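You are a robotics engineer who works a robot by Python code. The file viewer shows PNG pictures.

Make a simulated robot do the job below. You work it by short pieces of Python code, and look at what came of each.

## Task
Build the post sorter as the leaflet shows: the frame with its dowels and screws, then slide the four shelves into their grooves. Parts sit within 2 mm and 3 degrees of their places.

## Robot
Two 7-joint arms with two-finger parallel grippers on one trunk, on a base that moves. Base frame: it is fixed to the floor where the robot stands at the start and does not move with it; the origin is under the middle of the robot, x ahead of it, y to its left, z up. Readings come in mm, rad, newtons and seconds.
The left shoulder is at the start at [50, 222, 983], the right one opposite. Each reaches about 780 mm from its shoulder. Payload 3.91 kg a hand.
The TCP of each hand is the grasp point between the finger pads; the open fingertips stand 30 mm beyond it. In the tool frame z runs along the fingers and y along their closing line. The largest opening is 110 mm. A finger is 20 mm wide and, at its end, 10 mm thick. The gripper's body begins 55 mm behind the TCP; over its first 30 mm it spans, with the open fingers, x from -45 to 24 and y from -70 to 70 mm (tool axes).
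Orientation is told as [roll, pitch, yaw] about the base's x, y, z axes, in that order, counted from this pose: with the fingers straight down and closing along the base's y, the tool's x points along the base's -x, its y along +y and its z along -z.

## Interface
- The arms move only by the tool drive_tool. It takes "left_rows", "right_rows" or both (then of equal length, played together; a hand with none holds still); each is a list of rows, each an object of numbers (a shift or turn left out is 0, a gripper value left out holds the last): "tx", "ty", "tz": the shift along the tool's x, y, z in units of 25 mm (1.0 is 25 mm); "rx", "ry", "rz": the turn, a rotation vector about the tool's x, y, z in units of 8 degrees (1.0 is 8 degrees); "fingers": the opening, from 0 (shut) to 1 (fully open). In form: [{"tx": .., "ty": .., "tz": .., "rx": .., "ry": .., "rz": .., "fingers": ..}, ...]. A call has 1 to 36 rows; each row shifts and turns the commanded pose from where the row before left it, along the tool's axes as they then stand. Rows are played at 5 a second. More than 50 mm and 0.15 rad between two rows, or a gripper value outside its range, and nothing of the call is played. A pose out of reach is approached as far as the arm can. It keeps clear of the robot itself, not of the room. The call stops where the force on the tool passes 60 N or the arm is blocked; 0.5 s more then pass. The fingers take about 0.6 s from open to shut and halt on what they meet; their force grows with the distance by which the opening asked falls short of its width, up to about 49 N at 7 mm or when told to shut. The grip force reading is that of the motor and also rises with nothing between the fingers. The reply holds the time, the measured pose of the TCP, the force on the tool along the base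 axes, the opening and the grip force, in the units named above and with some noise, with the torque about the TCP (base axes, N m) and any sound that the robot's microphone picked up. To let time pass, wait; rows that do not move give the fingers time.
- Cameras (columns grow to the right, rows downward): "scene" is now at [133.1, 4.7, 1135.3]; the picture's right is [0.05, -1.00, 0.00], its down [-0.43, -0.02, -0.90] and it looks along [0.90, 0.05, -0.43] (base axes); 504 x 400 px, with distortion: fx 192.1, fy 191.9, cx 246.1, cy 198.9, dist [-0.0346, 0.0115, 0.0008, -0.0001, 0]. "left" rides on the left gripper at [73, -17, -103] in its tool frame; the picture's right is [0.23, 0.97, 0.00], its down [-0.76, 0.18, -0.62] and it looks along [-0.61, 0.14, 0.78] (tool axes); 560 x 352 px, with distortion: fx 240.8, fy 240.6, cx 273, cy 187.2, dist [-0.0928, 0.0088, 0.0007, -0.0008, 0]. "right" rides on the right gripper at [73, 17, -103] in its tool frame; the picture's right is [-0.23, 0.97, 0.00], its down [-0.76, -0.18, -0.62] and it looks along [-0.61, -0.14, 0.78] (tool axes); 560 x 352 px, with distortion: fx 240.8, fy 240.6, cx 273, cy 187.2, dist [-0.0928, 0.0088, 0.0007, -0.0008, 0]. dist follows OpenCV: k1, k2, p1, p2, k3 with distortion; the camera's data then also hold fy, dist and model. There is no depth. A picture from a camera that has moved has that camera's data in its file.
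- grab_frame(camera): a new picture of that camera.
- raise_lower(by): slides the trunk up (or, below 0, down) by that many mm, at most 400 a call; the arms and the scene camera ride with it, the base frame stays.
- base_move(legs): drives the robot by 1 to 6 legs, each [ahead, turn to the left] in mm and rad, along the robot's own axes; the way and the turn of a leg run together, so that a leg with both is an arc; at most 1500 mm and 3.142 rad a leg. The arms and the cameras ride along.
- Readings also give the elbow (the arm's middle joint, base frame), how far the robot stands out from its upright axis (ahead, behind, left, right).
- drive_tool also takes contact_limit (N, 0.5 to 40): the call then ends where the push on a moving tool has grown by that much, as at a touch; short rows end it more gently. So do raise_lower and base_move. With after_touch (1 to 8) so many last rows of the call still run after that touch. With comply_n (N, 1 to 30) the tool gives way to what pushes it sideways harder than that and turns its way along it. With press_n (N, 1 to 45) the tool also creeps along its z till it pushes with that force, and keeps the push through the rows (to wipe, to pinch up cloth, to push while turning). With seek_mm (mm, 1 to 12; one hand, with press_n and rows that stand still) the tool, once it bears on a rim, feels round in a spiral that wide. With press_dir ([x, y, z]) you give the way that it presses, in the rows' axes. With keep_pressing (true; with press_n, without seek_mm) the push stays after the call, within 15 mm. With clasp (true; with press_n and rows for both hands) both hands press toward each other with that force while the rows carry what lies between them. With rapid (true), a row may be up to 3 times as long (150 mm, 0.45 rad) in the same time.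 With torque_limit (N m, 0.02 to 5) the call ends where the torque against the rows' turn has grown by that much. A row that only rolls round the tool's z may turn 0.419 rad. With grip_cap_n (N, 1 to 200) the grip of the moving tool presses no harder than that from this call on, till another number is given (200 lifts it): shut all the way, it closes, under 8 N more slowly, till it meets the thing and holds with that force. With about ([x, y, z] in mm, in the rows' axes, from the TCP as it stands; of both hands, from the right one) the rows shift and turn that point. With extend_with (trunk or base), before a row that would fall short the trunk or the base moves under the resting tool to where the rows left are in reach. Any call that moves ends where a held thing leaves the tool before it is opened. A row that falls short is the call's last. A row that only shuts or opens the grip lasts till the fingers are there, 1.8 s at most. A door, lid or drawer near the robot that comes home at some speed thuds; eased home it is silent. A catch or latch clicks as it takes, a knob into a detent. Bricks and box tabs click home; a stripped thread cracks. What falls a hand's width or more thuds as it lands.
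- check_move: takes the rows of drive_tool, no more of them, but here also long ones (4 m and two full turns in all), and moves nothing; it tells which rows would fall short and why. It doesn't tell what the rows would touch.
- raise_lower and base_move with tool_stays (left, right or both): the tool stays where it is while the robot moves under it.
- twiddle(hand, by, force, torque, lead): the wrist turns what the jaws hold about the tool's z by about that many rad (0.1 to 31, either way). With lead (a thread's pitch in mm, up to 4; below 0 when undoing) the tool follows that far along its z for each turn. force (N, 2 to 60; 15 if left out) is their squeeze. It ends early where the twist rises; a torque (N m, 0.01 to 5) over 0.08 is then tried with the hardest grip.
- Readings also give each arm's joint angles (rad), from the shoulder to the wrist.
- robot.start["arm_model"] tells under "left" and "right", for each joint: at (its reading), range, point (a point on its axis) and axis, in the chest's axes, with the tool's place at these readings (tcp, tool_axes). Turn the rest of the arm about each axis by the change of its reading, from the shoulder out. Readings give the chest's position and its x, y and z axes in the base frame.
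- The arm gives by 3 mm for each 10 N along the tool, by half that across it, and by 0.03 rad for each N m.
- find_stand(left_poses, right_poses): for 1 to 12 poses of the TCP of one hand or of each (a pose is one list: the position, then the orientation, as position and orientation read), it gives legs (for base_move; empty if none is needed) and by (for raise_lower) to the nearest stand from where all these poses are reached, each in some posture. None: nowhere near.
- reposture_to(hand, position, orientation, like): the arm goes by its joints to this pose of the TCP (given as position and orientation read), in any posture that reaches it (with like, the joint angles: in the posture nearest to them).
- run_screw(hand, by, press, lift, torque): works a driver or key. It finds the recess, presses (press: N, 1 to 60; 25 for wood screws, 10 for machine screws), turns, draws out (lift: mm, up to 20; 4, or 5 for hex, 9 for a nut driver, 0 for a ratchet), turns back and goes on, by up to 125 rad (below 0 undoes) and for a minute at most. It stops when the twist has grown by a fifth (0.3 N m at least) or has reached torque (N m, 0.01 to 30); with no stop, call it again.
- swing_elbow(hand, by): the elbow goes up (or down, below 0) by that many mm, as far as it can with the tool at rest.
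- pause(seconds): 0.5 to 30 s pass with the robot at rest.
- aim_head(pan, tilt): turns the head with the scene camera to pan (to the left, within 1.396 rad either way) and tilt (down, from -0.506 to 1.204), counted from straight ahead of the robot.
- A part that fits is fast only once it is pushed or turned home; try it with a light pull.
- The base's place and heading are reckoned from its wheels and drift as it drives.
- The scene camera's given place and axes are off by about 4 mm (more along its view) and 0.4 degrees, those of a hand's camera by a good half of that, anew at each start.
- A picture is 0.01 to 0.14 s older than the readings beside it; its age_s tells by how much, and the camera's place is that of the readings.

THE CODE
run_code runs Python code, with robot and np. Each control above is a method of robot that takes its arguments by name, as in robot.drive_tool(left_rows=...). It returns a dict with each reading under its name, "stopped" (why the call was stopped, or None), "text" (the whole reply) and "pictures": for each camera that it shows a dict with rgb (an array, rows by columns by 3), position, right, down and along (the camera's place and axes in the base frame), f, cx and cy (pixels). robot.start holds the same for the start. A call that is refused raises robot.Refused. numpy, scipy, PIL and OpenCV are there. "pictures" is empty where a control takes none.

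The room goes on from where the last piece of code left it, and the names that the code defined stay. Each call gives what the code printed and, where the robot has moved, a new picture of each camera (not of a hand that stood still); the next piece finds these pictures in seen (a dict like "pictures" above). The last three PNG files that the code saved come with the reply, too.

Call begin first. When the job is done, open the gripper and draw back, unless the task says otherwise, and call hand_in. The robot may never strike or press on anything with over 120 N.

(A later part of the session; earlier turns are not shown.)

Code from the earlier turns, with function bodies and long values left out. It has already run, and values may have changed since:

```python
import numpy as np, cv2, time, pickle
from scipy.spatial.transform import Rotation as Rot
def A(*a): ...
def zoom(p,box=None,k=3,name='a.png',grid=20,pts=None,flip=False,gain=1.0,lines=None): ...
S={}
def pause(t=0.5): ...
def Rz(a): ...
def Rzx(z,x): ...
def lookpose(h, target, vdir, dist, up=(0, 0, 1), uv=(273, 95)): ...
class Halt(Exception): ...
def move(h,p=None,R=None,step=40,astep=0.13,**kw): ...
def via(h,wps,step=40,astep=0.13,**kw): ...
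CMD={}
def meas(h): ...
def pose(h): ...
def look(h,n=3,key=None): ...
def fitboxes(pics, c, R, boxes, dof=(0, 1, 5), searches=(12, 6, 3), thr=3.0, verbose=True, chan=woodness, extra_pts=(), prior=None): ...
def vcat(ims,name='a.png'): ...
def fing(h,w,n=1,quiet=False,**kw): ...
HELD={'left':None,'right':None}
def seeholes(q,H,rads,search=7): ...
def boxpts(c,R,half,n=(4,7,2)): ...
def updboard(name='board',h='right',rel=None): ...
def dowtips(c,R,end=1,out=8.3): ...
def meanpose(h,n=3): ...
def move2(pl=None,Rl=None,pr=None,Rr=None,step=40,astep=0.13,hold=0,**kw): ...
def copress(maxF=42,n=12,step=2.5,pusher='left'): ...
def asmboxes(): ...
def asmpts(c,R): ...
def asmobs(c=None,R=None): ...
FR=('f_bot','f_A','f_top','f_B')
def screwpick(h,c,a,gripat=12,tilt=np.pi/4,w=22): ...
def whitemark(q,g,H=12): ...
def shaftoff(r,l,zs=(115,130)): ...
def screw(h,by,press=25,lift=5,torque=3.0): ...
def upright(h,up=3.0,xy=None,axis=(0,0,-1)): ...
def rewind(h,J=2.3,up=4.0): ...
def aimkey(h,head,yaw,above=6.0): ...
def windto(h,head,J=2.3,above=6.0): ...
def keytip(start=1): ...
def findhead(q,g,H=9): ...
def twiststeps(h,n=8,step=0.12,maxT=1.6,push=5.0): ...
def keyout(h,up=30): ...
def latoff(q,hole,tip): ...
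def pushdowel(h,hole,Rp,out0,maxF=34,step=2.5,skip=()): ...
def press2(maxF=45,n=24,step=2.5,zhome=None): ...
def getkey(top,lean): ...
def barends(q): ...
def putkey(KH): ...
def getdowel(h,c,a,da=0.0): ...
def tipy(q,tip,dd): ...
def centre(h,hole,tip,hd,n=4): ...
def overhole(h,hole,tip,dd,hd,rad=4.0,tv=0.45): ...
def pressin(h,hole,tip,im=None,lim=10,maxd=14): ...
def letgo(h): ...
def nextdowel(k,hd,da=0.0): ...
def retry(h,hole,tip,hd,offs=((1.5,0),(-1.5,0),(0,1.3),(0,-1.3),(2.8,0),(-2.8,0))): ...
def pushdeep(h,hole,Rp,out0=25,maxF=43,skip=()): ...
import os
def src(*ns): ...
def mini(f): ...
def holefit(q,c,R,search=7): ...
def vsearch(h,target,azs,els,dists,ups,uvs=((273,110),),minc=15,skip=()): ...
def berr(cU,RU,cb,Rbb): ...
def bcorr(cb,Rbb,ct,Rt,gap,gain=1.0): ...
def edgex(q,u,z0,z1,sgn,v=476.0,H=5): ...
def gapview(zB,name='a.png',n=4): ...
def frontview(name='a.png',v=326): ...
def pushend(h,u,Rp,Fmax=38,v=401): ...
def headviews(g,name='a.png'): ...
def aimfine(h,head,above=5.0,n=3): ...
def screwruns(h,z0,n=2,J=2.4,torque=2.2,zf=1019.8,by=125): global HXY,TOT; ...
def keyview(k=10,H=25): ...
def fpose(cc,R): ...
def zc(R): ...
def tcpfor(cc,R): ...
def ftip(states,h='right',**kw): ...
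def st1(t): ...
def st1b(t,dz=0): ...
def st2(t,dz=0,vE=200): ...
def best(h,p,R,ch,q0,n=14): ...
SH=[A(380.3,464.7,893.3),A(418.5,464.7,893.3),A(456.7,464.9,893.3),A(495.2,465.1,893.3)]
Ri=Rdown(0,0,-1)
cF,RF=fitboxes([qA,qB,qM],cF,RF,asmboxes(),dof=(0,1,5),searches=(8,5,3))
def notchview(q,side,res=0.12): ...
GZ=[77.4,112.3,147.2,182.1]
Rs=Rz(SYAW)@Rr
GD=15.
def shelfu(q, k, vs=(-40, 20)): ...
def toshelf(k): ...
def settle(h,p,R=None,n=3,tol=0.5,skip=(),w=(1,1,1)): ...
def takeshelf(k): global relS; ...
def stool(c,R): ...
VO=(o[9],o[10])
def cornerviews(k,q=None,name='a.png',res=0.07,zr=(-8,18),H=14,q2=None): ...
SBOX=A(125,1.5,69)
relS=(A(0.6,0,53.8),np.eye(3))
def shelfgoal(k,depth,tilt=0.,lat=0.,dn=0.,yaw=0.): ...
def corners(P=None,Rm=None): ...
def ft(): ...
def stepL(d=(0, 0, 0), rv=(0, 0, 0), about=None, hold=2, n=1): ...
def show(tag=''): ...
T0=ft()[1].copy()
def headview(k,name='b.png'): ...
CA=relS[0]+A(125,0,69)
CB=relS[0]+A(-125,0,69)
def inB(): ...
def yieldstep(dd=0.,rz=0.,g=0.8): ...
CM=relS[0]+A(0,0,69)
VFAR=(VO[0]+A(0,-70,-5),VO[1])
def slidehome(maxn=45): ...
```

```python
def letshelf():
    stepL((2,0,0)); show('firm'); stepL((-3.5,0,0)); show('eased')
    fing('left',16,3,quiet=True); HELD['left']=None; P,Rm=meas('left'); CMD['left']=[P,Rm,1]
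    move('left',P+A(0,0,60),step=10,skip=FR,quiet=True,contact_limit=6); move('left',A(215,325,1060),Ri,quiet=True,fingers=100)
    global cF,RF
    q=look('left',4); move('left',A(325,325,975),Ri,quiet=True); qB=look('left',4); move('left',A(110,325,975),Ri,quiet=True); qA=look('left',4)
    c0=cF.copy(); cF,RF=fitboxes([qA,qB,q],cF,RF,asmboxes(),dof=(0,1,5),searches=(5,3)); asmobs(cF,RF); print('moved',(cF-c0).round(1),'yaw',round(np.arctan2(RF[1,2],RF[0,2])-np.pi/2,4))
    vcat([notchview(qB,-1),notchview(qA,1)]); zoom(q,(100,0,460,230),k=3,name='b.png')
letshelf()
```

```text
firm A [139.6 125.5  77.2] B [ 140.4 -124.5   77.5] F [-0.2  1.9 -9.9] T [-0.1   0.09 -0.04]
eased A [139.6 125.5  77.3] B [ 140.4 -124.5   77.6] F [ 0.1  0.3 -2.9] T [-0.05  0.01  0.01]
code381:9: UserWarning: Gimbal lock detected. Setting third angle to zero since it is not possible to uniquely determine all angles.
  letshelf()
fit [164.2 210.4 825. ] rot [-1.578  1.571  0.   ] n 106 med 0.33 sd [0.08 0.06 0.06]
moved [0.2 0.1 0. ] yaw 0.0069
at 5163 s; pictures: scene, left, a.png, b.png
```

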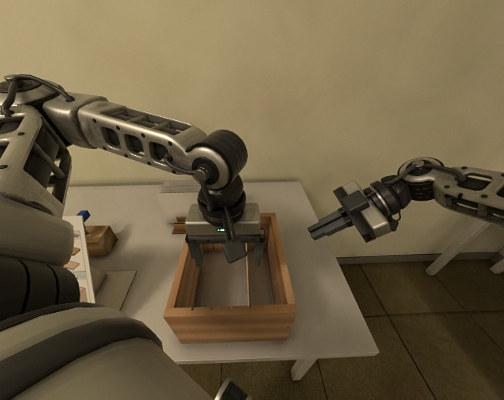

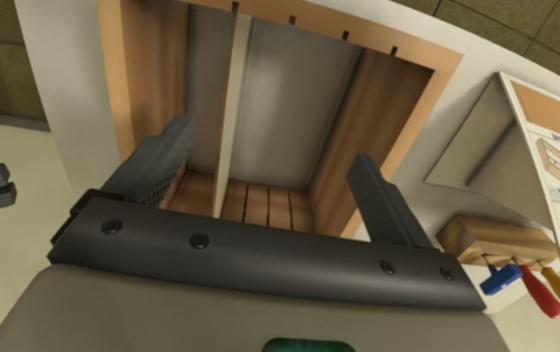

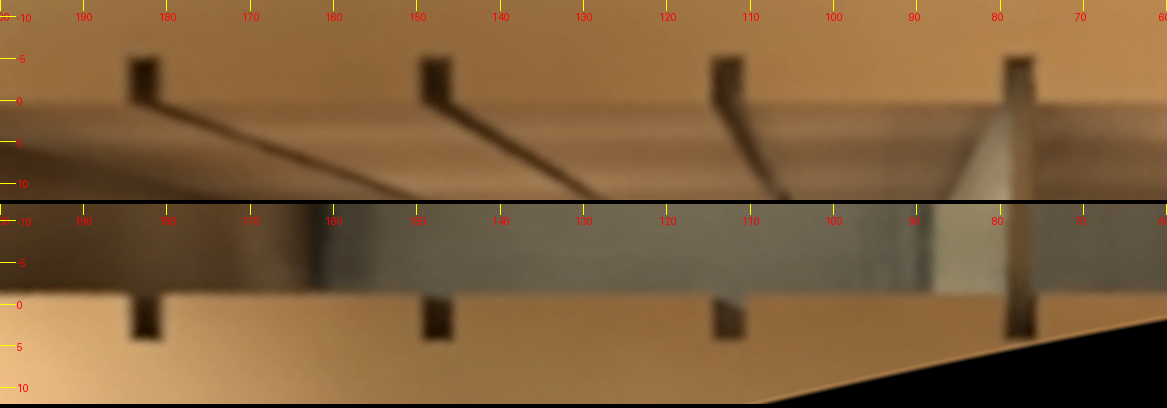

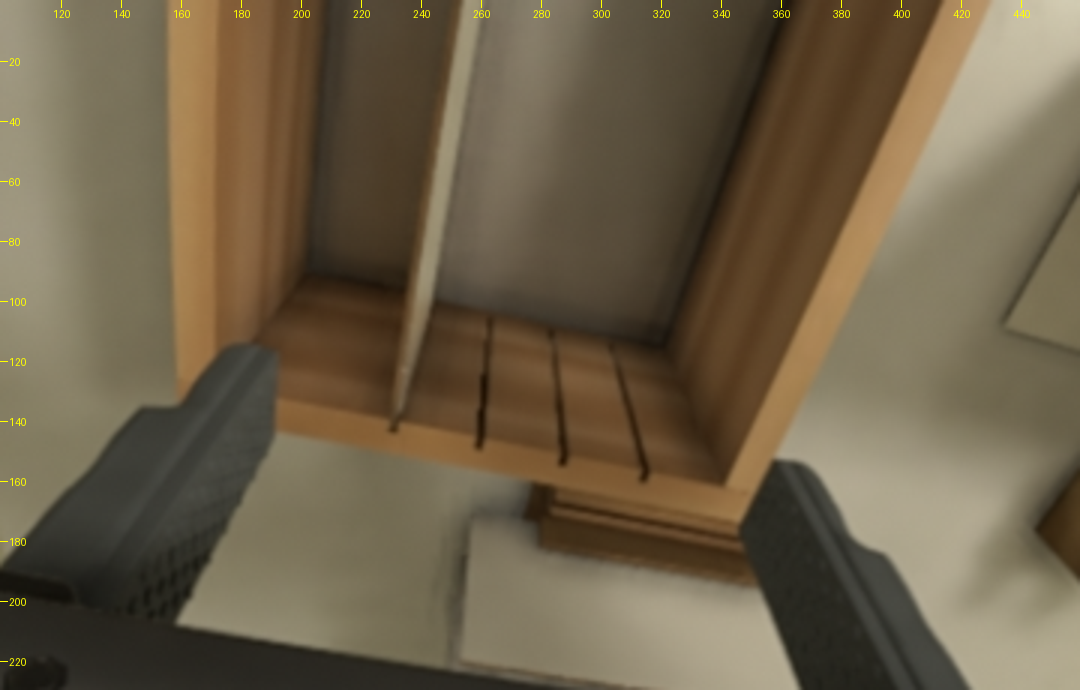

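```python
def takeshelf(k,du=0.):
    global relS
    sk=('shelves','rack'); g=SH[k]+A(du,0,-GD)
    move('left',g,Rs,quiet=True,step=10,skip=sk,fingers=17,contact_limit=5)
    if S['stopped']: raise Halt('touched')
    P,Rm=settle('left',g,Rs,skip=sk,tol=0.8); print('at',(P-g).round(1),Rot.from_matrix(Rm@Rs.T).as_rotvec().round(4))
    fing('left',8,2,quiet=True,grip_cap_n=200); fing('left',0,3)
    P,Rm=meanpose('left',3); c=Rm.T@(SH[k]-A(0,0,69.3)-P); c[1]=0; zt=Rm.T@A(0,0,-1); zt[1]=0; relS=(c+A(0.7,0,0),Rzx(zt,(1,0,0))); print('shelf in tool',c.round(1),zt.round(4))
    p,R=pose('left'); r=move('left',p+A(0,0,45),step=6,skip=sk,contact_limit=6)
    if r['stopped']: raise Halt('lift')
    move('left',A(p[0],p[1],1050),step=25,skip=sk); HELD['left']=boxpts(relS[0],relS[1],SBOX,n=(7,2,4))
def overgroove(k):
    global T0,CA,CB,CM,VO,VFAR
    CA=relS[0]+A(125,0,69); CB=relS[0]+A(-125,0,69); CM=relS[0]+A(0,0,69)
    pS,RS=stool(*shelfgoal(k,-8,0.024,lat=-2.0))
    via('left',[(A(270,400,1052),Rz(-0.8)@Rs),(pS+A(0,0,18),RS)],quiet=True); move('left',pS,RS,step=6,quiet=True,skip=FR)
    VO=lookpose('right',cF+RF@A(-77,0,GZ[k]),(0,np.cos(0.4),-np.sin(0.4)),230,up=(0,0,1),uv=(273,100)); VFAR=(VO[0]+A(0,-70,0),VO[1]); move('right',*VO,quiet=True)
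    settle('left',pS,RS,skip=FR,tol=0.7); pause(1.0); T0=ft()[1].copy(); show('start'); print(S['left_joint angles']); cornerviews(k); headview(k)
move('left',A(250,400,1010),quiet=True); q=toshelf(1)
```

```text
tight: hand ('shelves', 11.8, 3) arm ('leaf', 84.7, 3)
[1.923, 1.168, -2.077, 1.33, -1.391, 1.433, -0.876] [-0.3  0.1 43. ]
at 5170 s; pictures: scene, left, a.png
```

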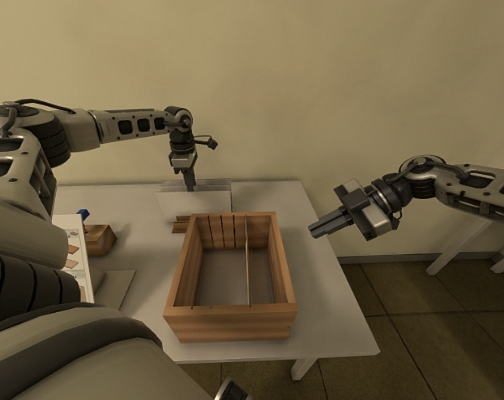

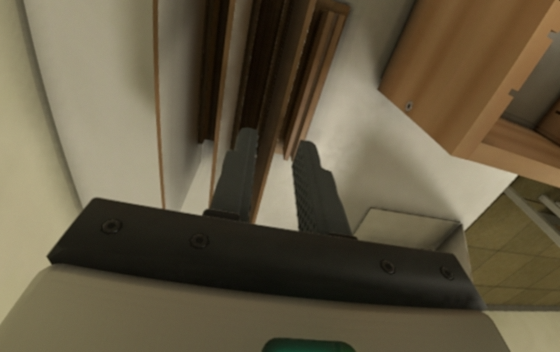

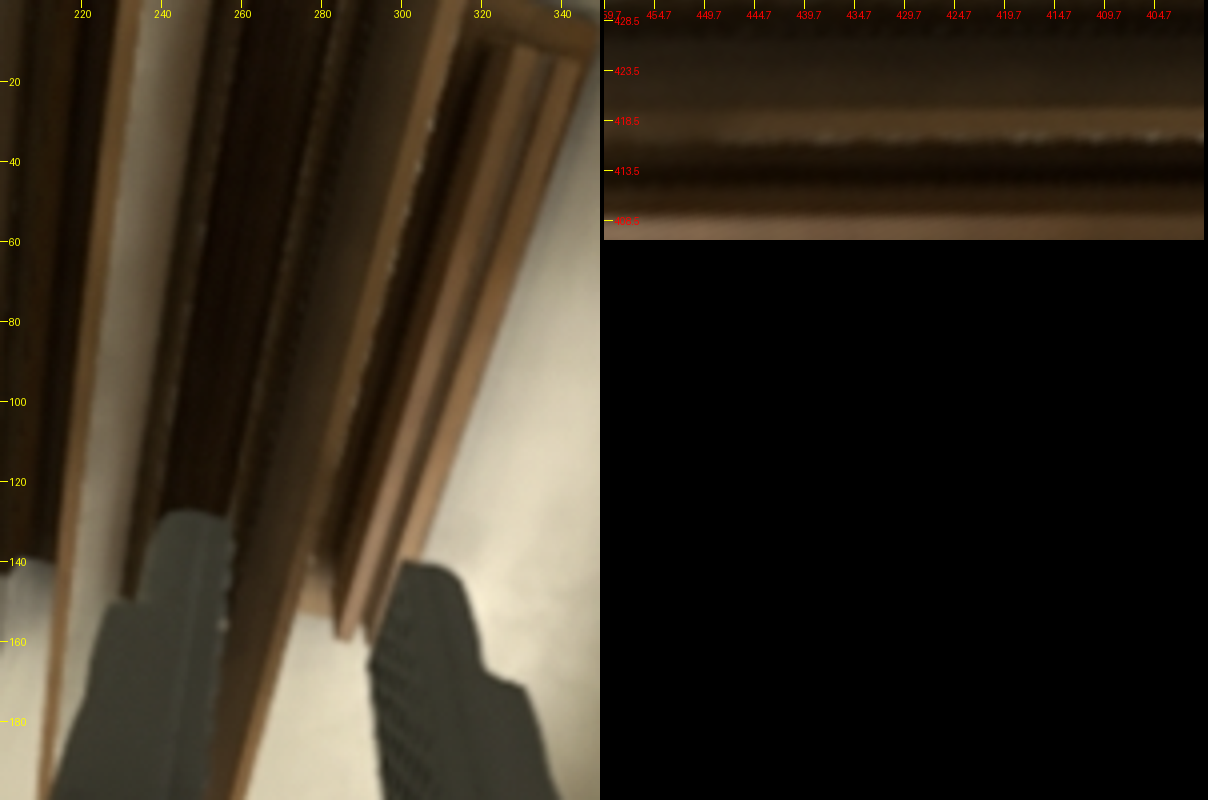

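```python
takeshelf(1,-0.3); overgroove(1)
```

```text
at [-0.  -0.6 -1.4] [-0.002 -0.002  0.003]
L p [417.6 464.4 878.3] o [-0.007  0.     1.579] F [-0.1 -0.3  0.2] T [ 0.015 -0.049 -0.08 ] w 2.7 g 48.6 
shelf in tool [-0.3  0.  54.3] [0. 0. 1.]
L p [416.5 465.8 923.5] o [-0.005 -0.     1.58 ] F [ 0.1  0.7 -0.7] T [-0.031  0.007 -0.02 ] w 2.7 g 49.8 
L p [ 416.8  465.9 1051.5] o [-0.005 -0.     1.58 ] F [-0.6  0.7 -1.4] T [0.017 0.032 0.01 ] w 2.7 g 49.2 
start A [ -4.3 122.4 112.3] B [ -10.8 -127.5  112.7] F [-0.3 -0.5  0. ] T [0. 0. 0.]
[2.143, 1.049, -1.845, 2.253, -1.237, 1.58, -1.391]
at 5200 s; pictures: scene, right, left, a.png, b.png
```

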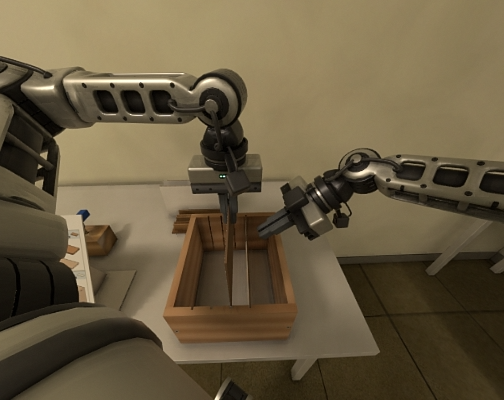

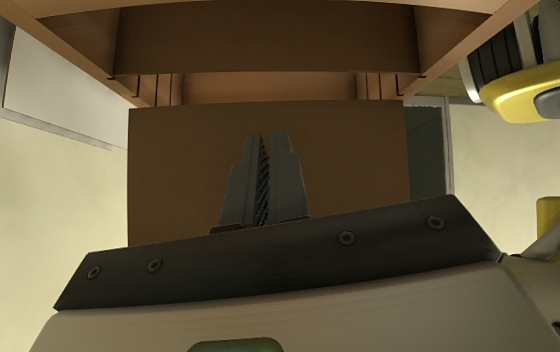

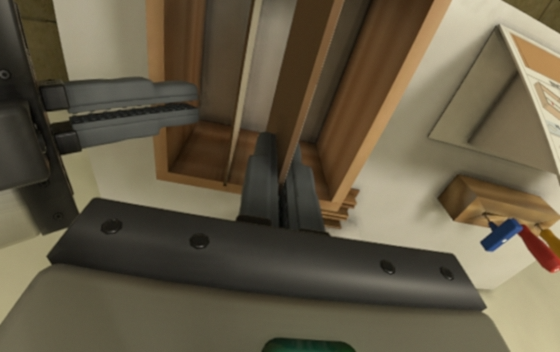

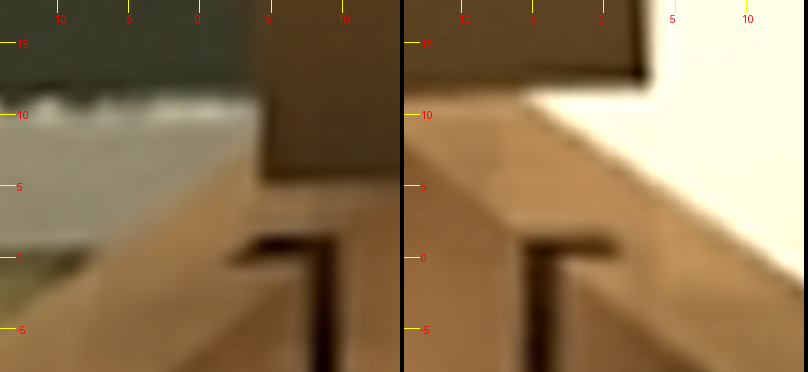

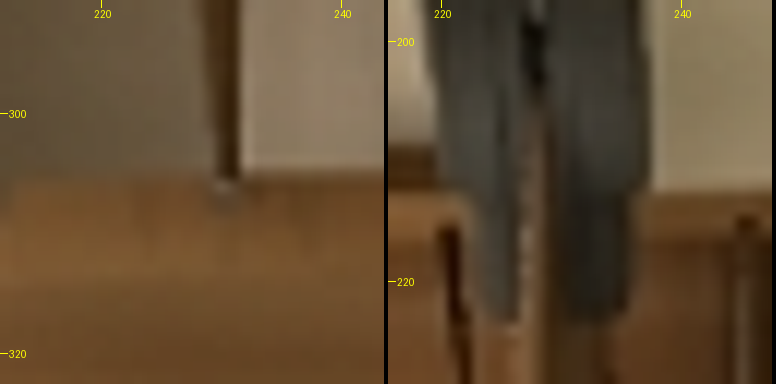

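```python
def Ty(): return (ft()[1]-T0)[1]
def enterA():
    for i in range(12):
        stepL((1,0,0))
        if Ty()>0.25 or corners()[0][0]>4.5: break
    show('A down')
    if Ty()<0.12: return True
    for sgn,n in((1,5),(-1,10),(1,5)):
        for i in range(n):
            stepL((0,0,0.6*sgn)); show('scan%d'%sgn)
            if Ty()<0.1 and corners()[0][0]>1.5: break
        else: continue
        break
    else: return False
    for i in range(4):
        T=ft()[1]-T0
        if abs(T[2])<0.05: break
        stepL((0,0,np.clip(T[2]*5,-0.8,0.8)))
    for i in range(5):
        if corners()[0][0]>4.5 or Ty()>0.25: break
        stepL((1,0,0))
    show('A in'); return Ty()<0.2
def sidle():
    for i in range(6):
        stepL((0,0.7,0))
        if Ty()<-0.1: break
    show('sidled')
def enterB():
    b0=Ty()
    for i in range(10):
        stepL((0.6,0,0),(0,0,0.0025),about=CA); cs=corners()
        if Ty()<b0-0.25 or cs[1][0]>4.0: break
    show('B down')
    if corners()[1][0]>2.8 and Ty()>b0-0.25: return True
    t1=Ty(); d1=corners()[1][0]
    for sgn,n in((1,4),(-1,8),(1,4)):
        for i in range(n):
            stepL((0,0,0),(sgn*0.003,0,0),about=CA); show('yaw%d'%sgn)
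            if Ty()>t1+0.12 and corners()[1][0]>d1+1.0: return True
    return False
ok=enterA(); print(ok)
if ok: sidle(); cornerviews(1,name='b.png'); ok=enterB(); print(ok)
q=cornerviews(1)
```

```text
A down A [ -0.1 122.9 112.8] B [  -4.3 -127.1  113. ] F [ 0.4  1.  -1.5] T [-0.05  0.34  0.02]
scan1 A [  2.1 121.6 114.4] B [  -4.9 -128.3  114.3] F [-0.5  0.2  0.9] T [-0.01  0.    0.06]
A in A [  4.8 121.9 113.8] B [  -1.4 -128.1  113.7] F [ 0.4 -1.1  0.7] T [-0.02  0.    0.02]
True
sidled A [  4.6 123.9 113.3] B [  -2.7 -126.   113.5] F [-2.   0.5  0.8] T [ 0.   -0.11  0.03]
B down A [ 10.2 124.7 113. ] B [   6.7 -125.2  113.6] F [-2.4 -0.   0. ] T [-0.03 -0.08  0.02]
True
at 5218 s; pictures: scene, left, b.png, a.png
```

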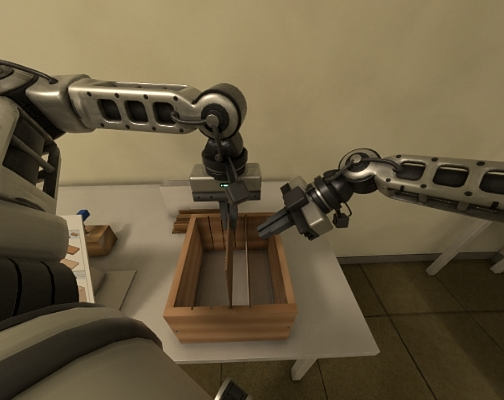

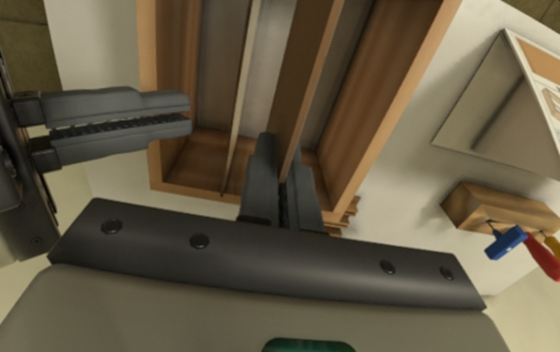

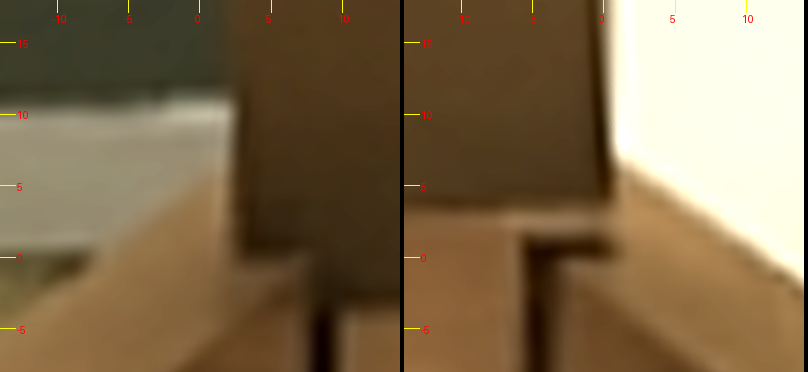

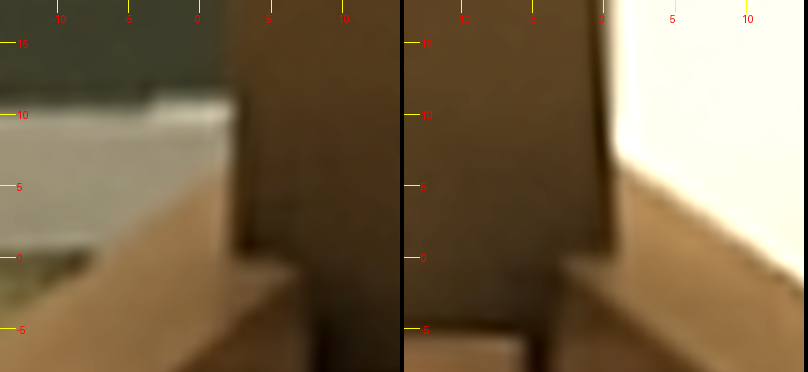

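```python
def level():
    stepL((0,-0.4,0))
    for i in range(4):
        cs=corners(*meanpose('left',2)); tl=(cs[0][0]-cs[1][0])/250+0.002
        if abs(tl)<0.0025: break
        stepL((1,0,0),(0,0,np.clip(tl*0.8,-0.01,0.01)),about=CM); show('lev')
level(); move('right',*VFAR,quiet=True); slidehome()
```

```text
lev A [  8.8 124.7 112.3] B [   8.  -125.3  112.7] F [-0.2  0.4  0.6] T [0.02 0.03 0.05]
lev A [ 11.  123.6 113. ] B [  10.2 -126.4  113.4] F [1.  0.4 0.8] T [0.   0.02 0.03]
lev A [  9.7 125.  112.4] B [  10.7 -125.   113.3] F [-0.1  0.9  0.8] T [ 0.02 -0.03  0.02]
0 A [ 12.7 124.5 112.7] B [  13.7 -125.5  113.1] F [ 0.  -2.   0.1] T [0.17 0.02 0.07]
4 A [ 31.  124.4 111.6] B [  31.8 -125.6  111.5] F [0.2 2.  0.5] T [-0.14  0.   -0.09]
8 A [ 45.6 124.  112.3] B [  46.8 -126.   111.7] F [ 0.2 -0.5  0.3] T [ 0.02  0.01 -0.02]
12 A [ 61.6 124.6 113.9] B [  61.6 -125.4  113.5] F [-0.5 -0.4  0.4] T [ 0.02 -0.03  0.  ]
16 A [ 78.6 124.2 113.9] B [  78.6 -125.8  113.8] F [3.3 0.  0.1] T [-0.02 -0.01  0.08]
20 A [ 96.  124.8 114.1] B [  96.  -125.2  114. ] F [ 0.4 -0.1  0.9] T [ 0.02 -0.03  0.  ]
24 A [109.3 125.5 114.3] B [ 109.5 -124.5  113.7] F [-2.5  0.2  0.9] T [-0.02  0.03 -0.06]
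28 A [126.1 123.6 113.6] B [ 126.3 -126.4  113. ] F [0.8 0.  0.9] T [-0.02  0.07  0.01]
30 A [131.3 123.5 113.4] B [ 131.5 -126.5  112.8] F [-1.  -0.5  0.9] T [-0.03 -0.01  0.01]
31 A [132.4 124.3 113.4] B [ 132.6 -125.7  112.8] F [-0.   1.3  0.4] T [-0.05 -0.01  0.06]
32 A [133.3 124.1 113. ] B [ 133.5 -125.9  112.4] F [ 0.8 -1.   0. ] T [-0.01  0.01  0.04]
33 A [133.8 124.2 113.9] B [ 134.3 -125.8  113.3] F [ 3.3 -0.5 -0.1] T [ 0.   -0.06  0.07]
34 A [136.6 123.2 113.8] B [ 136.6 -126.8  112.2] F [0.2 1.5 0.1] T [-0.04  0.   -0.04]
35 A [138.7 123.7 113.5] B [ 138.7 -126.3  111.9] F [-1.2 -0.   0.9] T [-0.13 -0.02 -0.12]
36 A [138.8 125.2 112.5] B [ 139.3 -124.8  110.9] F [-0.6 -0.8  0.8] T [-0.03  0.01 -0.08]
37 A [139.6 124.  112.3] B [ 139.1 -126.   111.1] F [-0.1  1.4  0.4] T [-0.06 -0.07 -0.16]
38 A [140.5 123.8 112.5] B [ 140.5 -126.2  112.1] F [-0.1  0.7 -1.7] T [-0.07  0.04  0.  ]
39 A [140.5 123.5 112.9] B [ 140.5 -126.5  112.5] F [ 1.   0.2 -1.7] T [-0.03 -0.07  0.05]
40 A [140.4 123.6 113.4] B [ 140.6 -126.4  112.8] F [-0.2  2.8 -8.2] T [-0.04  0.04  0.  ]
at 5257 s; pictures: scene, right, left
```

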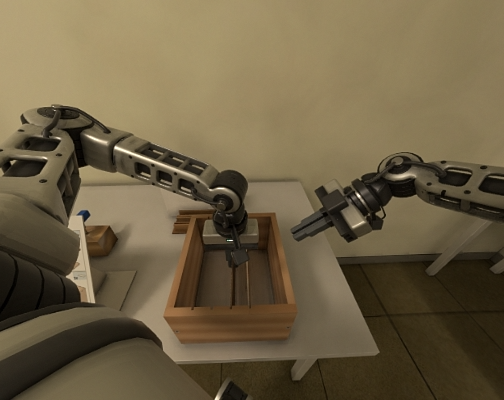

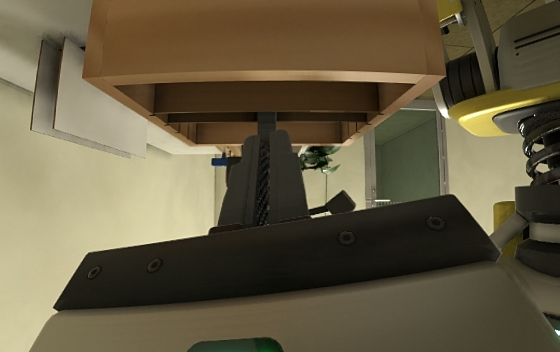

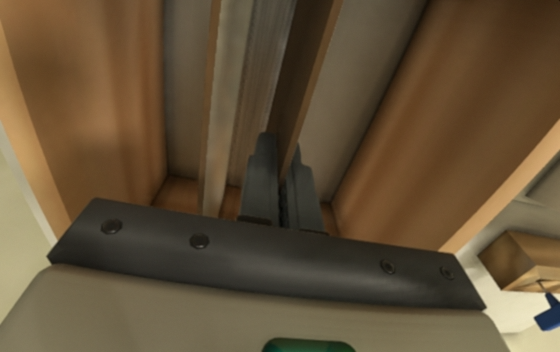

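```python
import warnings; warnings.filterwarnings('ignore')
letshelf(); os.replace('a.png','c.png')
move('left',A(250,400,1010),quiet=True); q=toshelf(2)
```

```text
firm A [140.4 123.6 113.2] B [ 140.6 -126.4  112.6] F [ -0.8   1.  -12.2] T [-0.03  0.18  0.03]
eased A [141.7 124.6 113.7] B [ 141.9 -125.4  113.1] F [-1.4 -1.6 -2.7] T [0.07 0.08 0.05]
fit [164.7 210.6 825. ] rot [-1.575  1.571  0.   ] n 109 med 0.55 sd [0.14 0.07 0.08]
moved [0.5 0.1 0. ] yaw 0.0039
  tight: hand ('shelves', 11.8, 3) arm ('leaf', 77.5, 3)
[1.723, 1.07, -1.852, 1.084, -1.44, 1.475, -0.986] [ 0.5 -0.6 42.8]
at 5275 s; pictures: scene, left, c.png, b.png, a.png
```

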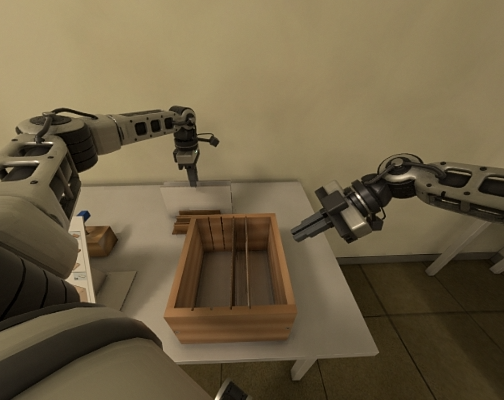

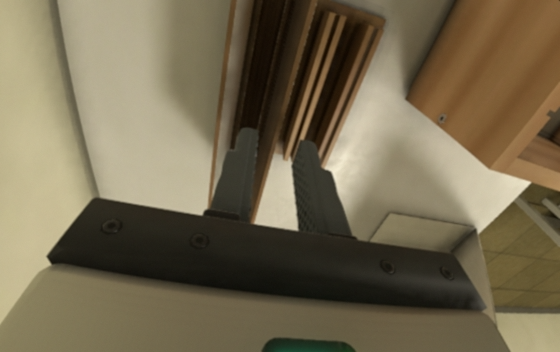

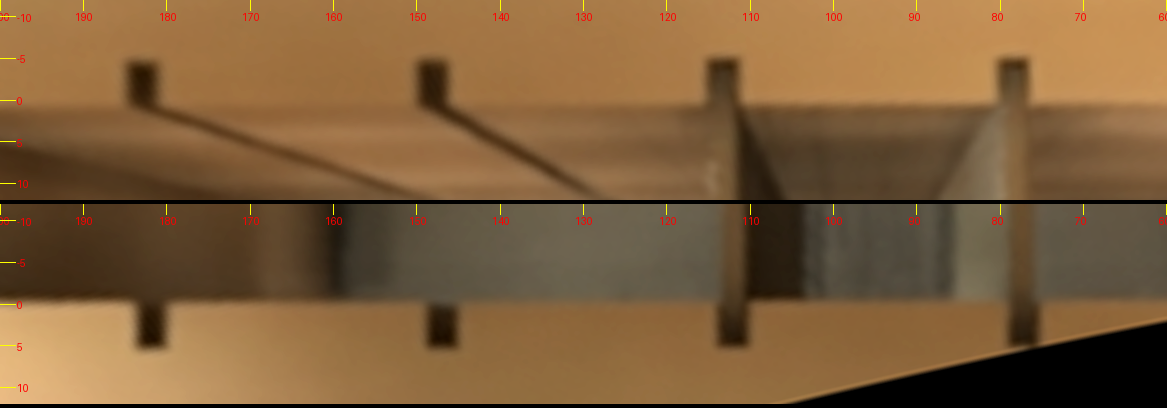

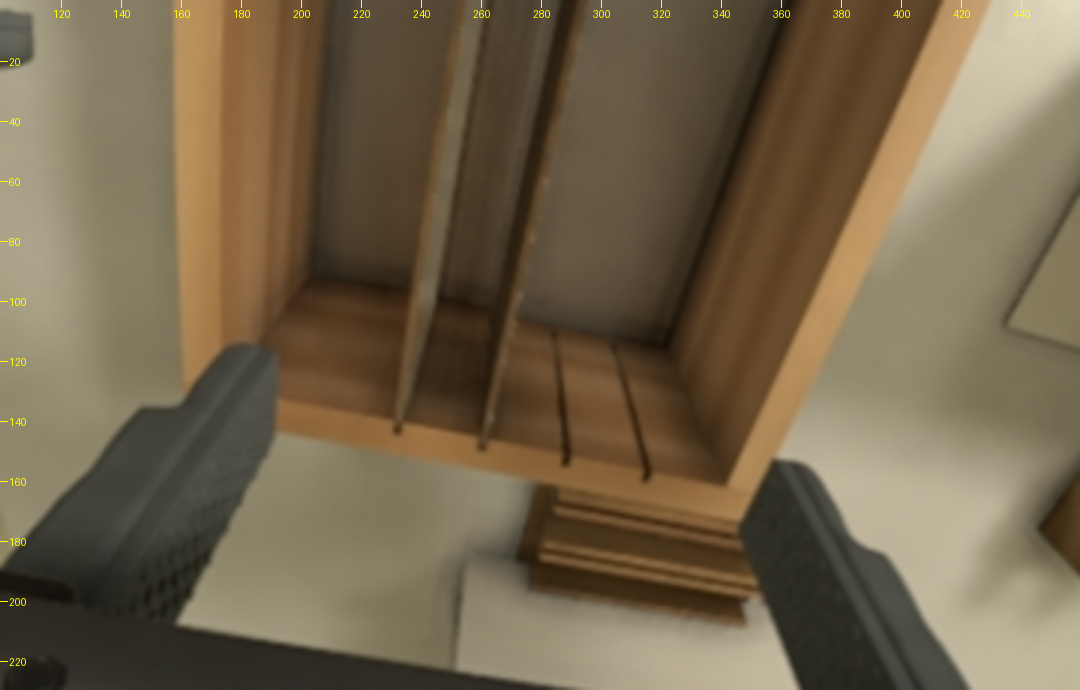

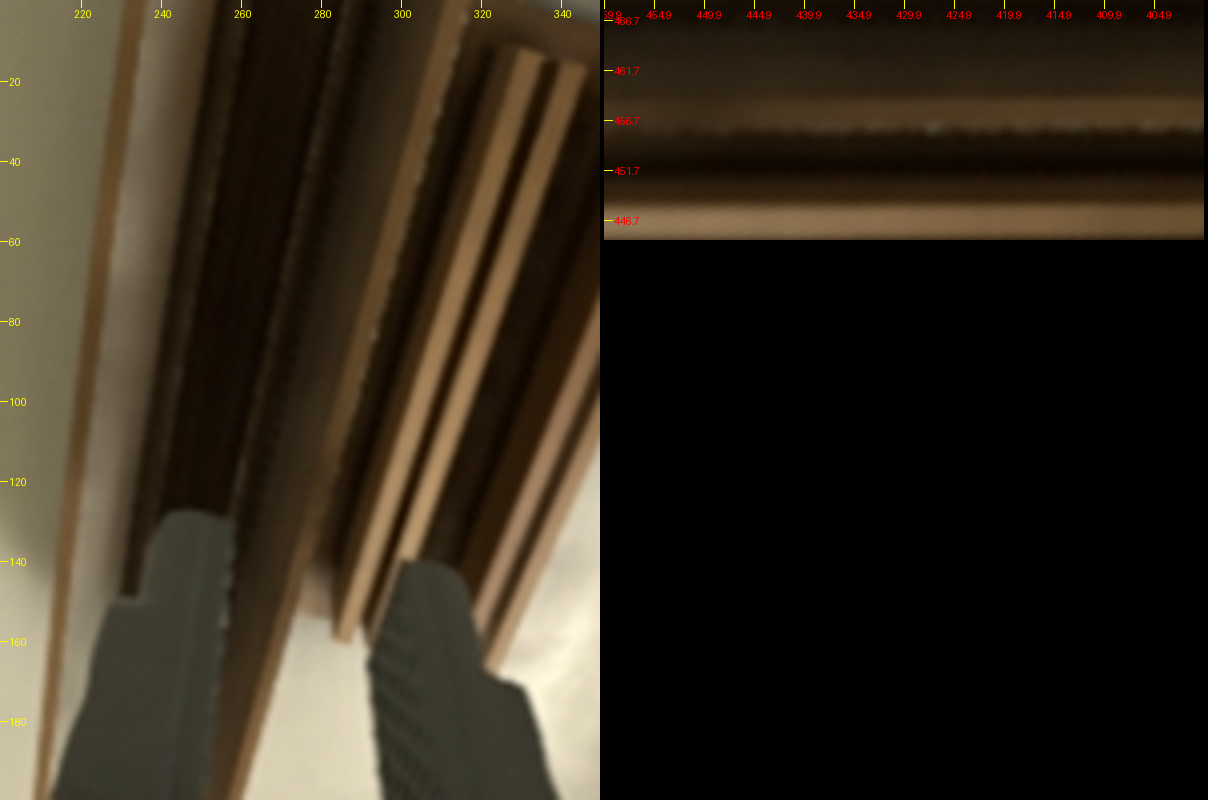

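```python
GZ=[77.6,112.6,147.7,182.7]
takeshelf(2,0.4); overgroove(2)
```

```text
at [-0.2 -0.3 -0.1] [ 0.002 -0.     0.003]
L p [456.9 465.  878.1] o [-0.002  0.     1.581] F [0.9 0.5 0.6] T [-0.031  0.007 -0.04 ] w 2.4 g 48.6 
shelf in tool [ 0.1  0.  54.1] [-0.  0.  1.]
L p [455.4 466.4 922.4] o [0.002 0.    1.578] F [-0.7 -0.7 -1.3] T [ 0.011 -0.009  0.02 ] w 2.4 g 49.7 
L p [ 454.2  464.6 1051.8] o [ 0.004 -0.001  1.578] F [ 0.6  0.2 -0.9] T [ 0.011 -0.009  0.01 ] w 2.4 g 48.9 
start A [ -5.2 122.  147.8] B [ -11.7 -128.   148.2] F [-0.5 -0.   1. ] T [0. 0. 0.]
[2.063, 1.201, -1.721, 2.316, -1.257, 1.682, -1.442]
at 5301 s; pictures: scene, right, left, a.png, b.png
```

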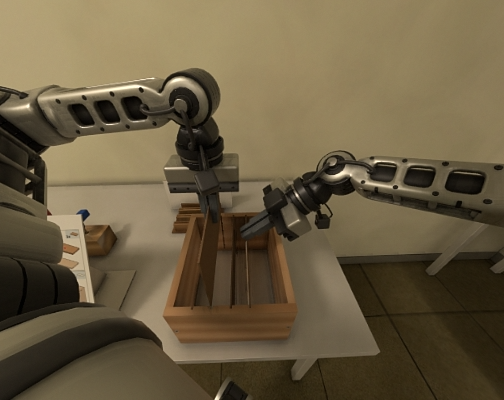

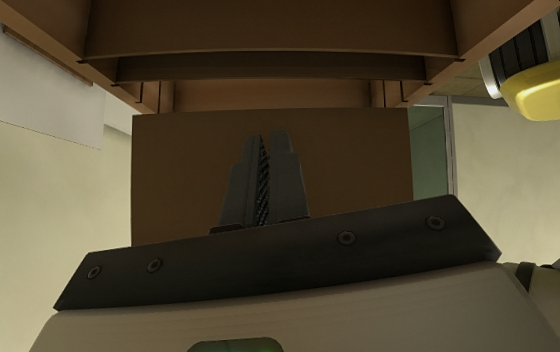

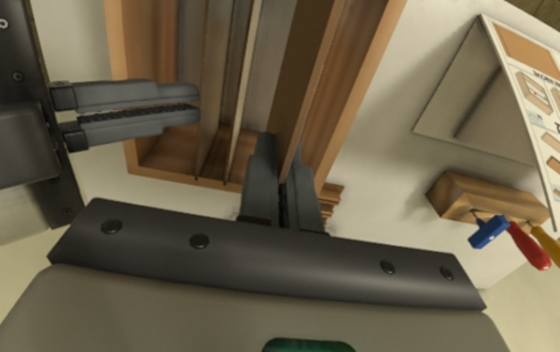

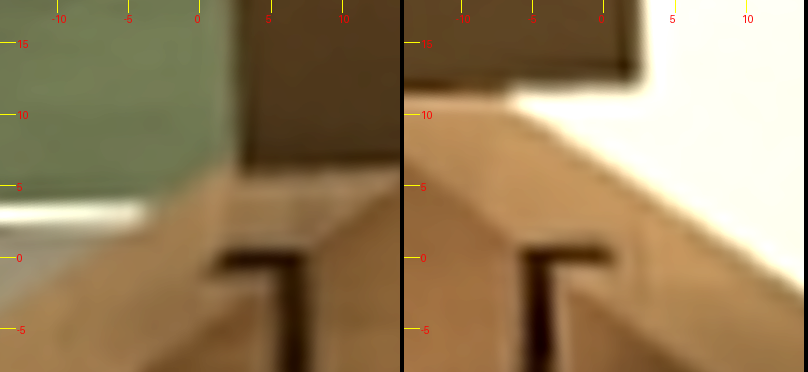

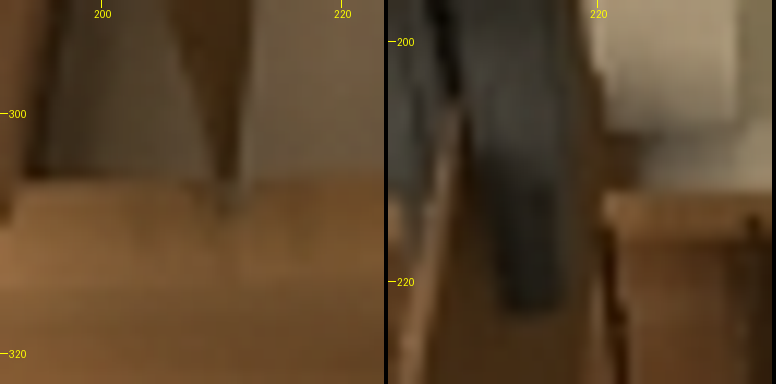

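```python
ok=enterA(); print(ok)
if ok: sidle(); cornerviews(2,name='b.png'); ok=enterB(); print(ok)
q=cornerviews(2)
```

```text
A down A [  4.6 121.9 147. ] B [  -1.9 -128.1  147.1] F [0.  0.5 1.1] T [ 0.   -0.04 -0.05]
True
sidled A [  2.7 124.3 145.7] B [  -1.5 -125.7  145.9] F [-0.7  0.8  1.3] T [-0.1  -0.12  0.07]
B down A [  5.6 121.5 147.3] B [   1.4 -128.5  147. ] F [ 1.6 -0.7 -5.4] T [-0.02 -0.38  0.01]
yaw1 A [  5.6 121.5 147.3] B [   1.4 -128.5  147. ] F [ 2.2 -1.4 -4.6] T [-0.06 -0.35 -0.03]
yaw1 A [  5.9 121.5 147.4] B [   1.4 -128.5  146.6] F [ 0.8  2.1 -5.3] T [-0.1  -0.43 -0.02]
yaw1 A [  4.8 122.4 147.8] B [   0.3 -127.6  145.9] F [ 2.5  0.6 -4.4] T [-0.14 -0.5  -0.19]
yaw1 A [  5.2 122.4 147.7] B [   0.4 -127.5  145.9] F [ 2.5  1.4 -6.8] T [-0.17 -0.57 -0.19]
yaw-1 A [  5.3 122.4 147.7] B [   0.5 -127.5  145.9] F [ 1.4  2.3 -5.9] T [-0.18 -0.58 -0.16]
yaw-1 A [  4.5 121.4 147.7] B [   0.  -128.6  146.1] F [ 2.3  1.9 -5.9] T [-0.11 -0.52 -0.02]
yaw-1 A [  5.3 121.3 147.5] B [   0.1 -128.7  146.4] F [ 2.   1.1 -7.4] T [-0.1  -0.51 -0.09]
yaw-1 A [  7.  121.6 147.9] B [   1.2 -128.3  146.3] F [ 2.5  0.5 -5.7] T [ 0.02 -0.58 -0.07]
yaw-1 A [  6.6 121.5 147.6] B [   1.1 -128.5  146.7] F [ 1.7 -1.1 -4.8] T [ 0.13 -0.51  0.07]
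yaw-1 A [  6.4 122.2 146.8] B [   0.6 -127.7  146.7] F [ 2.2  0.4 -5.9] T [ 0.14 -0.57  0.08]
yaw-1 A [  5.8 122.3 146.8] B [   0.8 -127.6  146.4] F [ 1.  -1.4 -4.7] T [ 0.24 -0.48  0.19]
yaw-1 A [  5.7 122.3 147.1] B [   0.7 -127.6  146.7] F [ 1.7 -2.1 -4.1] T [ 0.21 -0.5   0.15]
yaw1 A [  5.8 122.2 147.1] B [   0.8 -127.7  146.7] F [ 1.3 -1.5 -5. ] T [ 0.21 -0.46  0.15]
yaw1 A [  5.8 122.2 147.1] B [   0.8 -127.7  146.7] F [ 1.1 -1.8 -4.1] T [ 0.22 -0.47  0.17]
yaw1 A [  6.7 122.3 146.5] B [   0.9 -127.6  146.8] F [ 0.8 -1.  -5.1] T [ 0.2  -0.62  0.18]
yaw1 A [  6.7 122.4 146.5] B [   0.9 -127.5  146.8] F [ 0.8 -1.4 -4.6] T [ 0.19 -0.65  0.15]
False
at 5325 s; pictures: scene, left, b.png, a.png
```

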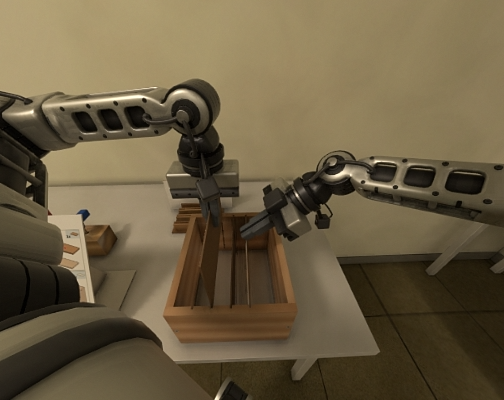

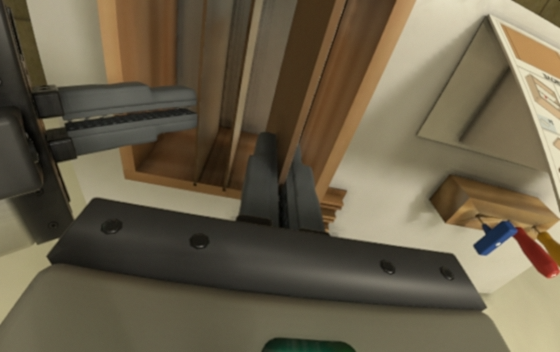

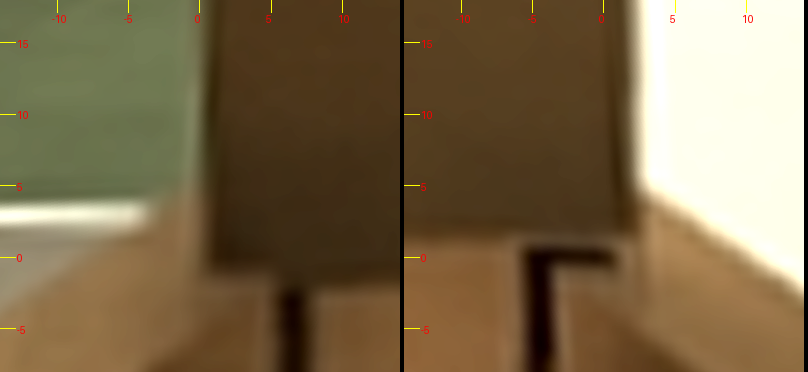

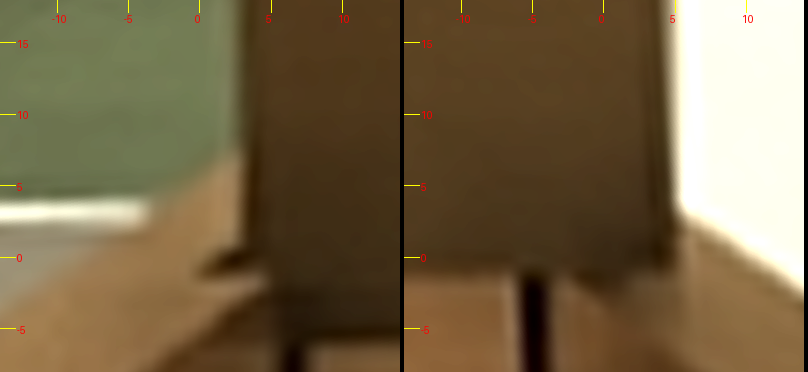

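```python
for i in range(6):
    stepL((-0.3,0,0),(0,0,-0.003),about=CA); show('unload')
    if Ty()>-0.1: break
for i in range(8):
    F,T=stepL((0,0.7,0),hold=3); show('lat')
    if Ty()<-0.2 and F[0]<-1: break
q=cornerviews(2)
```

```text
unload A [  6.9 122.2 147.1] B [   0.9 -127.7  146.5] F [ 0.2 -0.8 -5.1] T [ 0.15 -0.62  0.08]
unload A [  6.7 122.1 146.9] B [   0.7 -127.8  147.1] F [-1.1 -0.7 -2.4] T [ 0.09 -0.59  0.05]
unload A [  6.9 122.6 148.7] B [   0.1 -127.3  148.3] F [-1.1 -0.6 -2.2] T [ 0.03 -0.4   0.02]
unload A [  6.4 123.8 145.7] B [   0.6 -126.1  145.8] F [ 0.1 -0.2 -1.2] T [-0.   -0.31 -0.03]
unload A [  4.3 125.3 148.2] B [   0.5 -124.6  147.9] F [-1.1 -0.2  0. ] T [ 0.02 -0.04 -0.01]
lat A [  4.6 124.9 147.5] B [   0.4 -125.1  147.9] F [-2.1  0.6 -0.5] T [ 0.01 -0.2  -0.03]
at 5331 s; pictures: scene, a.png
```

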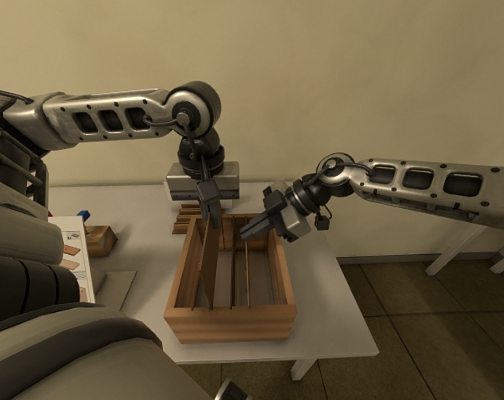

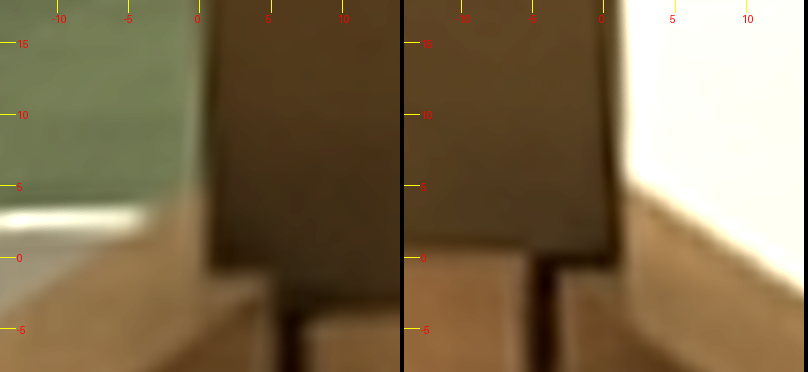

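```python
stepL((0,0.5,0)); show('pre'); ok=enterB(); print(ok); q=cornerviews(2)
```

```text
pre A [  5.1 124.5 147.9] B [  -0.4 -125.5  147.8] F [-2.7  0.9  0.3] T [ 0.04 -0.18 -0.01]
B down A [  7.4 124.  147.4] B [   5.2 -126.   147.5] F [-3.2  0.5 -0.4] T [-0.01 -0.26 -0.  ]
True
at 5336 s; pictures: scene, left, a.png
```

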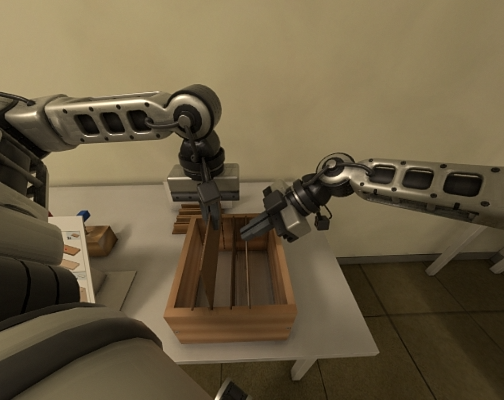

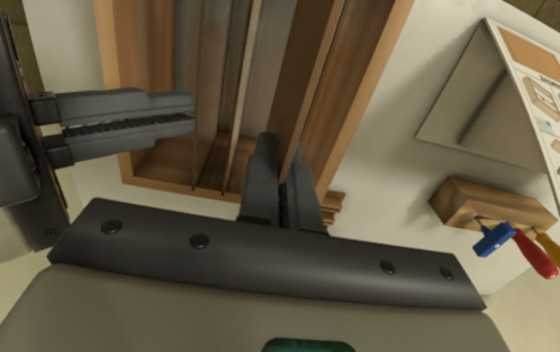

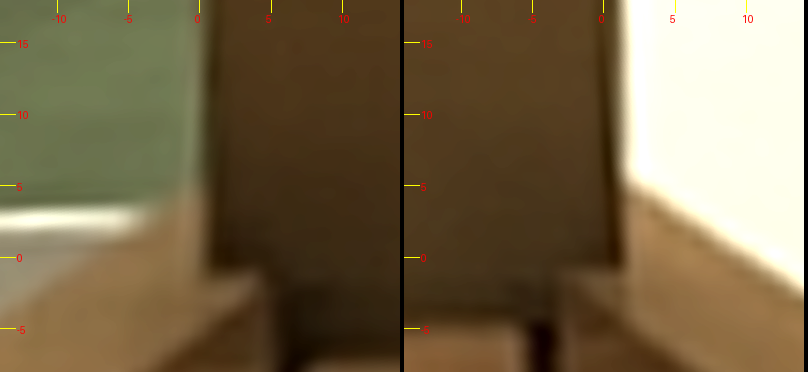

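```python
stepL((1,-0.8,0)); level(); move('right',*VFAR,quiet=True); slidehome(); print(S['left_joint angles'])
```

```text
lev A [  9.4 125.3 147.6] B [   8.4 -124.7  148.5] F [-0.2  0.9  0.9] T [-0.03 -0.1  -0.01]
lev A [  8.6 124.5 147.6] B [  10.1 -125.5  147.5] F [0.2 0.4 0.2] T [-0.04 -0.02 -0.01]
lev A [ 10.7 125.  146.9] B [  12.2 -125.   146.8] F [-0.1 -0.5  0.7] T [ 0.04 -0.04 -0.05]
lev A [ 12.3 124.5 147.8] B [  11.8 -125.5  147.6] F [ 1.2  0.3 -0.2] T [ 0.01  0.02 -0.05]
0 A [ 17.6 124.8 147.5] B [  16.8 -125.2  147.3] F [-0.8  0.1  0.6] T [ 0.04 -0.01 -0.03]
4 A [ 32.6 124.7 148. ] B [  31.8 -125.3  147.8] F [-0.3 -0.6  0.6] T [ 0.03 -0.02 -0.05]
8 A [ 48.4 124.7 148.2] B [  47.6 -125.3  148. ] F [0.  0.3 1.7] T [-0.02 -0.01 -0.05]
12 A [ 62.9 126.1 146.8] B [  61.9 -123.9  146.9] F [-1.9  0.3  0.2] T [0.01 0.01 0.01]
16 A [ 81.5 125.  146.9] B [  80.  -125.   148.5] F [ 2.3  2.6 -0.1] T [-0.11  0.08  0.11]
20 A [ 97.2 124.5 147.3] B [  96.4 -125.5  148. ] F [0.1 0.  0.6] T [ 0.01 -0.02 -0.01]
24 A [111.3 123.9 146.7] B [ 110.5 -126.1  147.6] F [ 0.9 -0.5  0.8] T [ 0.    0.03 -0.02]
28 A [127.5 124.5 147.2] B [ 126.7 -125.5  148.1] F [-1.3 -1.7  0.6] T [ 0.02 -0.    0.1 ]
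30 A [134.9 125.5 148.4] B [ 134.1 -124.5  149.3] F [-0.2 -0.3  0.2] T [-0.01 -0.04  0.03]
31 A [136.3 124.3 147.3] B [ 134.8 -125.7  148.5] F [-0.4  0.2  0.1] T [ 0.03 -0.01 -0.02]
32 A [136.5 124.  146.8] B [ 135.5 -126.   147.9] F [0.2 0.3 0.5] T [ 0.03 -0.   -0.  ]
33 A [136.7 123.9 147.2] B [ 135.7 -126.1  147.8] F [-0.4  1.4  0.9] T [ 0.04 -0.03  0.05]
34 A [139.2 124.4 147.1] B [ 138.2 -125.6  147.7] F [-1.  -0.6  0.1] T [ 0.05 -0.02 -0.05]
35 A [139.9 123.5 146.9] B [ 138.9 -126.5  147.7] F [ 0.9 -0.2  0.4] T [ 0.03 -0.02 -0.02]
36 A [140.2 123.8 148.5] B [ 139.2 -126.2  149.4] F [-0.2 -0.3  0. ] T [ 0.05 -0.   -0.02]
37 A [140.2 123.9 148.5] B [ 140.  -126.1  149.1] F [ 2.6 -0.8 -1.6] T [-0.01  0.06 -0.  ]
38 A [140.2 123.9 148.7] B [ 140.  -126.1  149.3] F [ 0.2  1.5 -2. ] T [-0.02  0.32 -0.  ]
39 A [140.4 123.7 148.5] B [ 139.9 -126.3  149.6] F [-2.8  1.2 -8.1] T [-0.07  0.39 -0.03]
[1.716, 1.203, -1.97, 2.335, -1.719, 1.346, -1.417]
at 5374 s; pictures: scene, right, left
```

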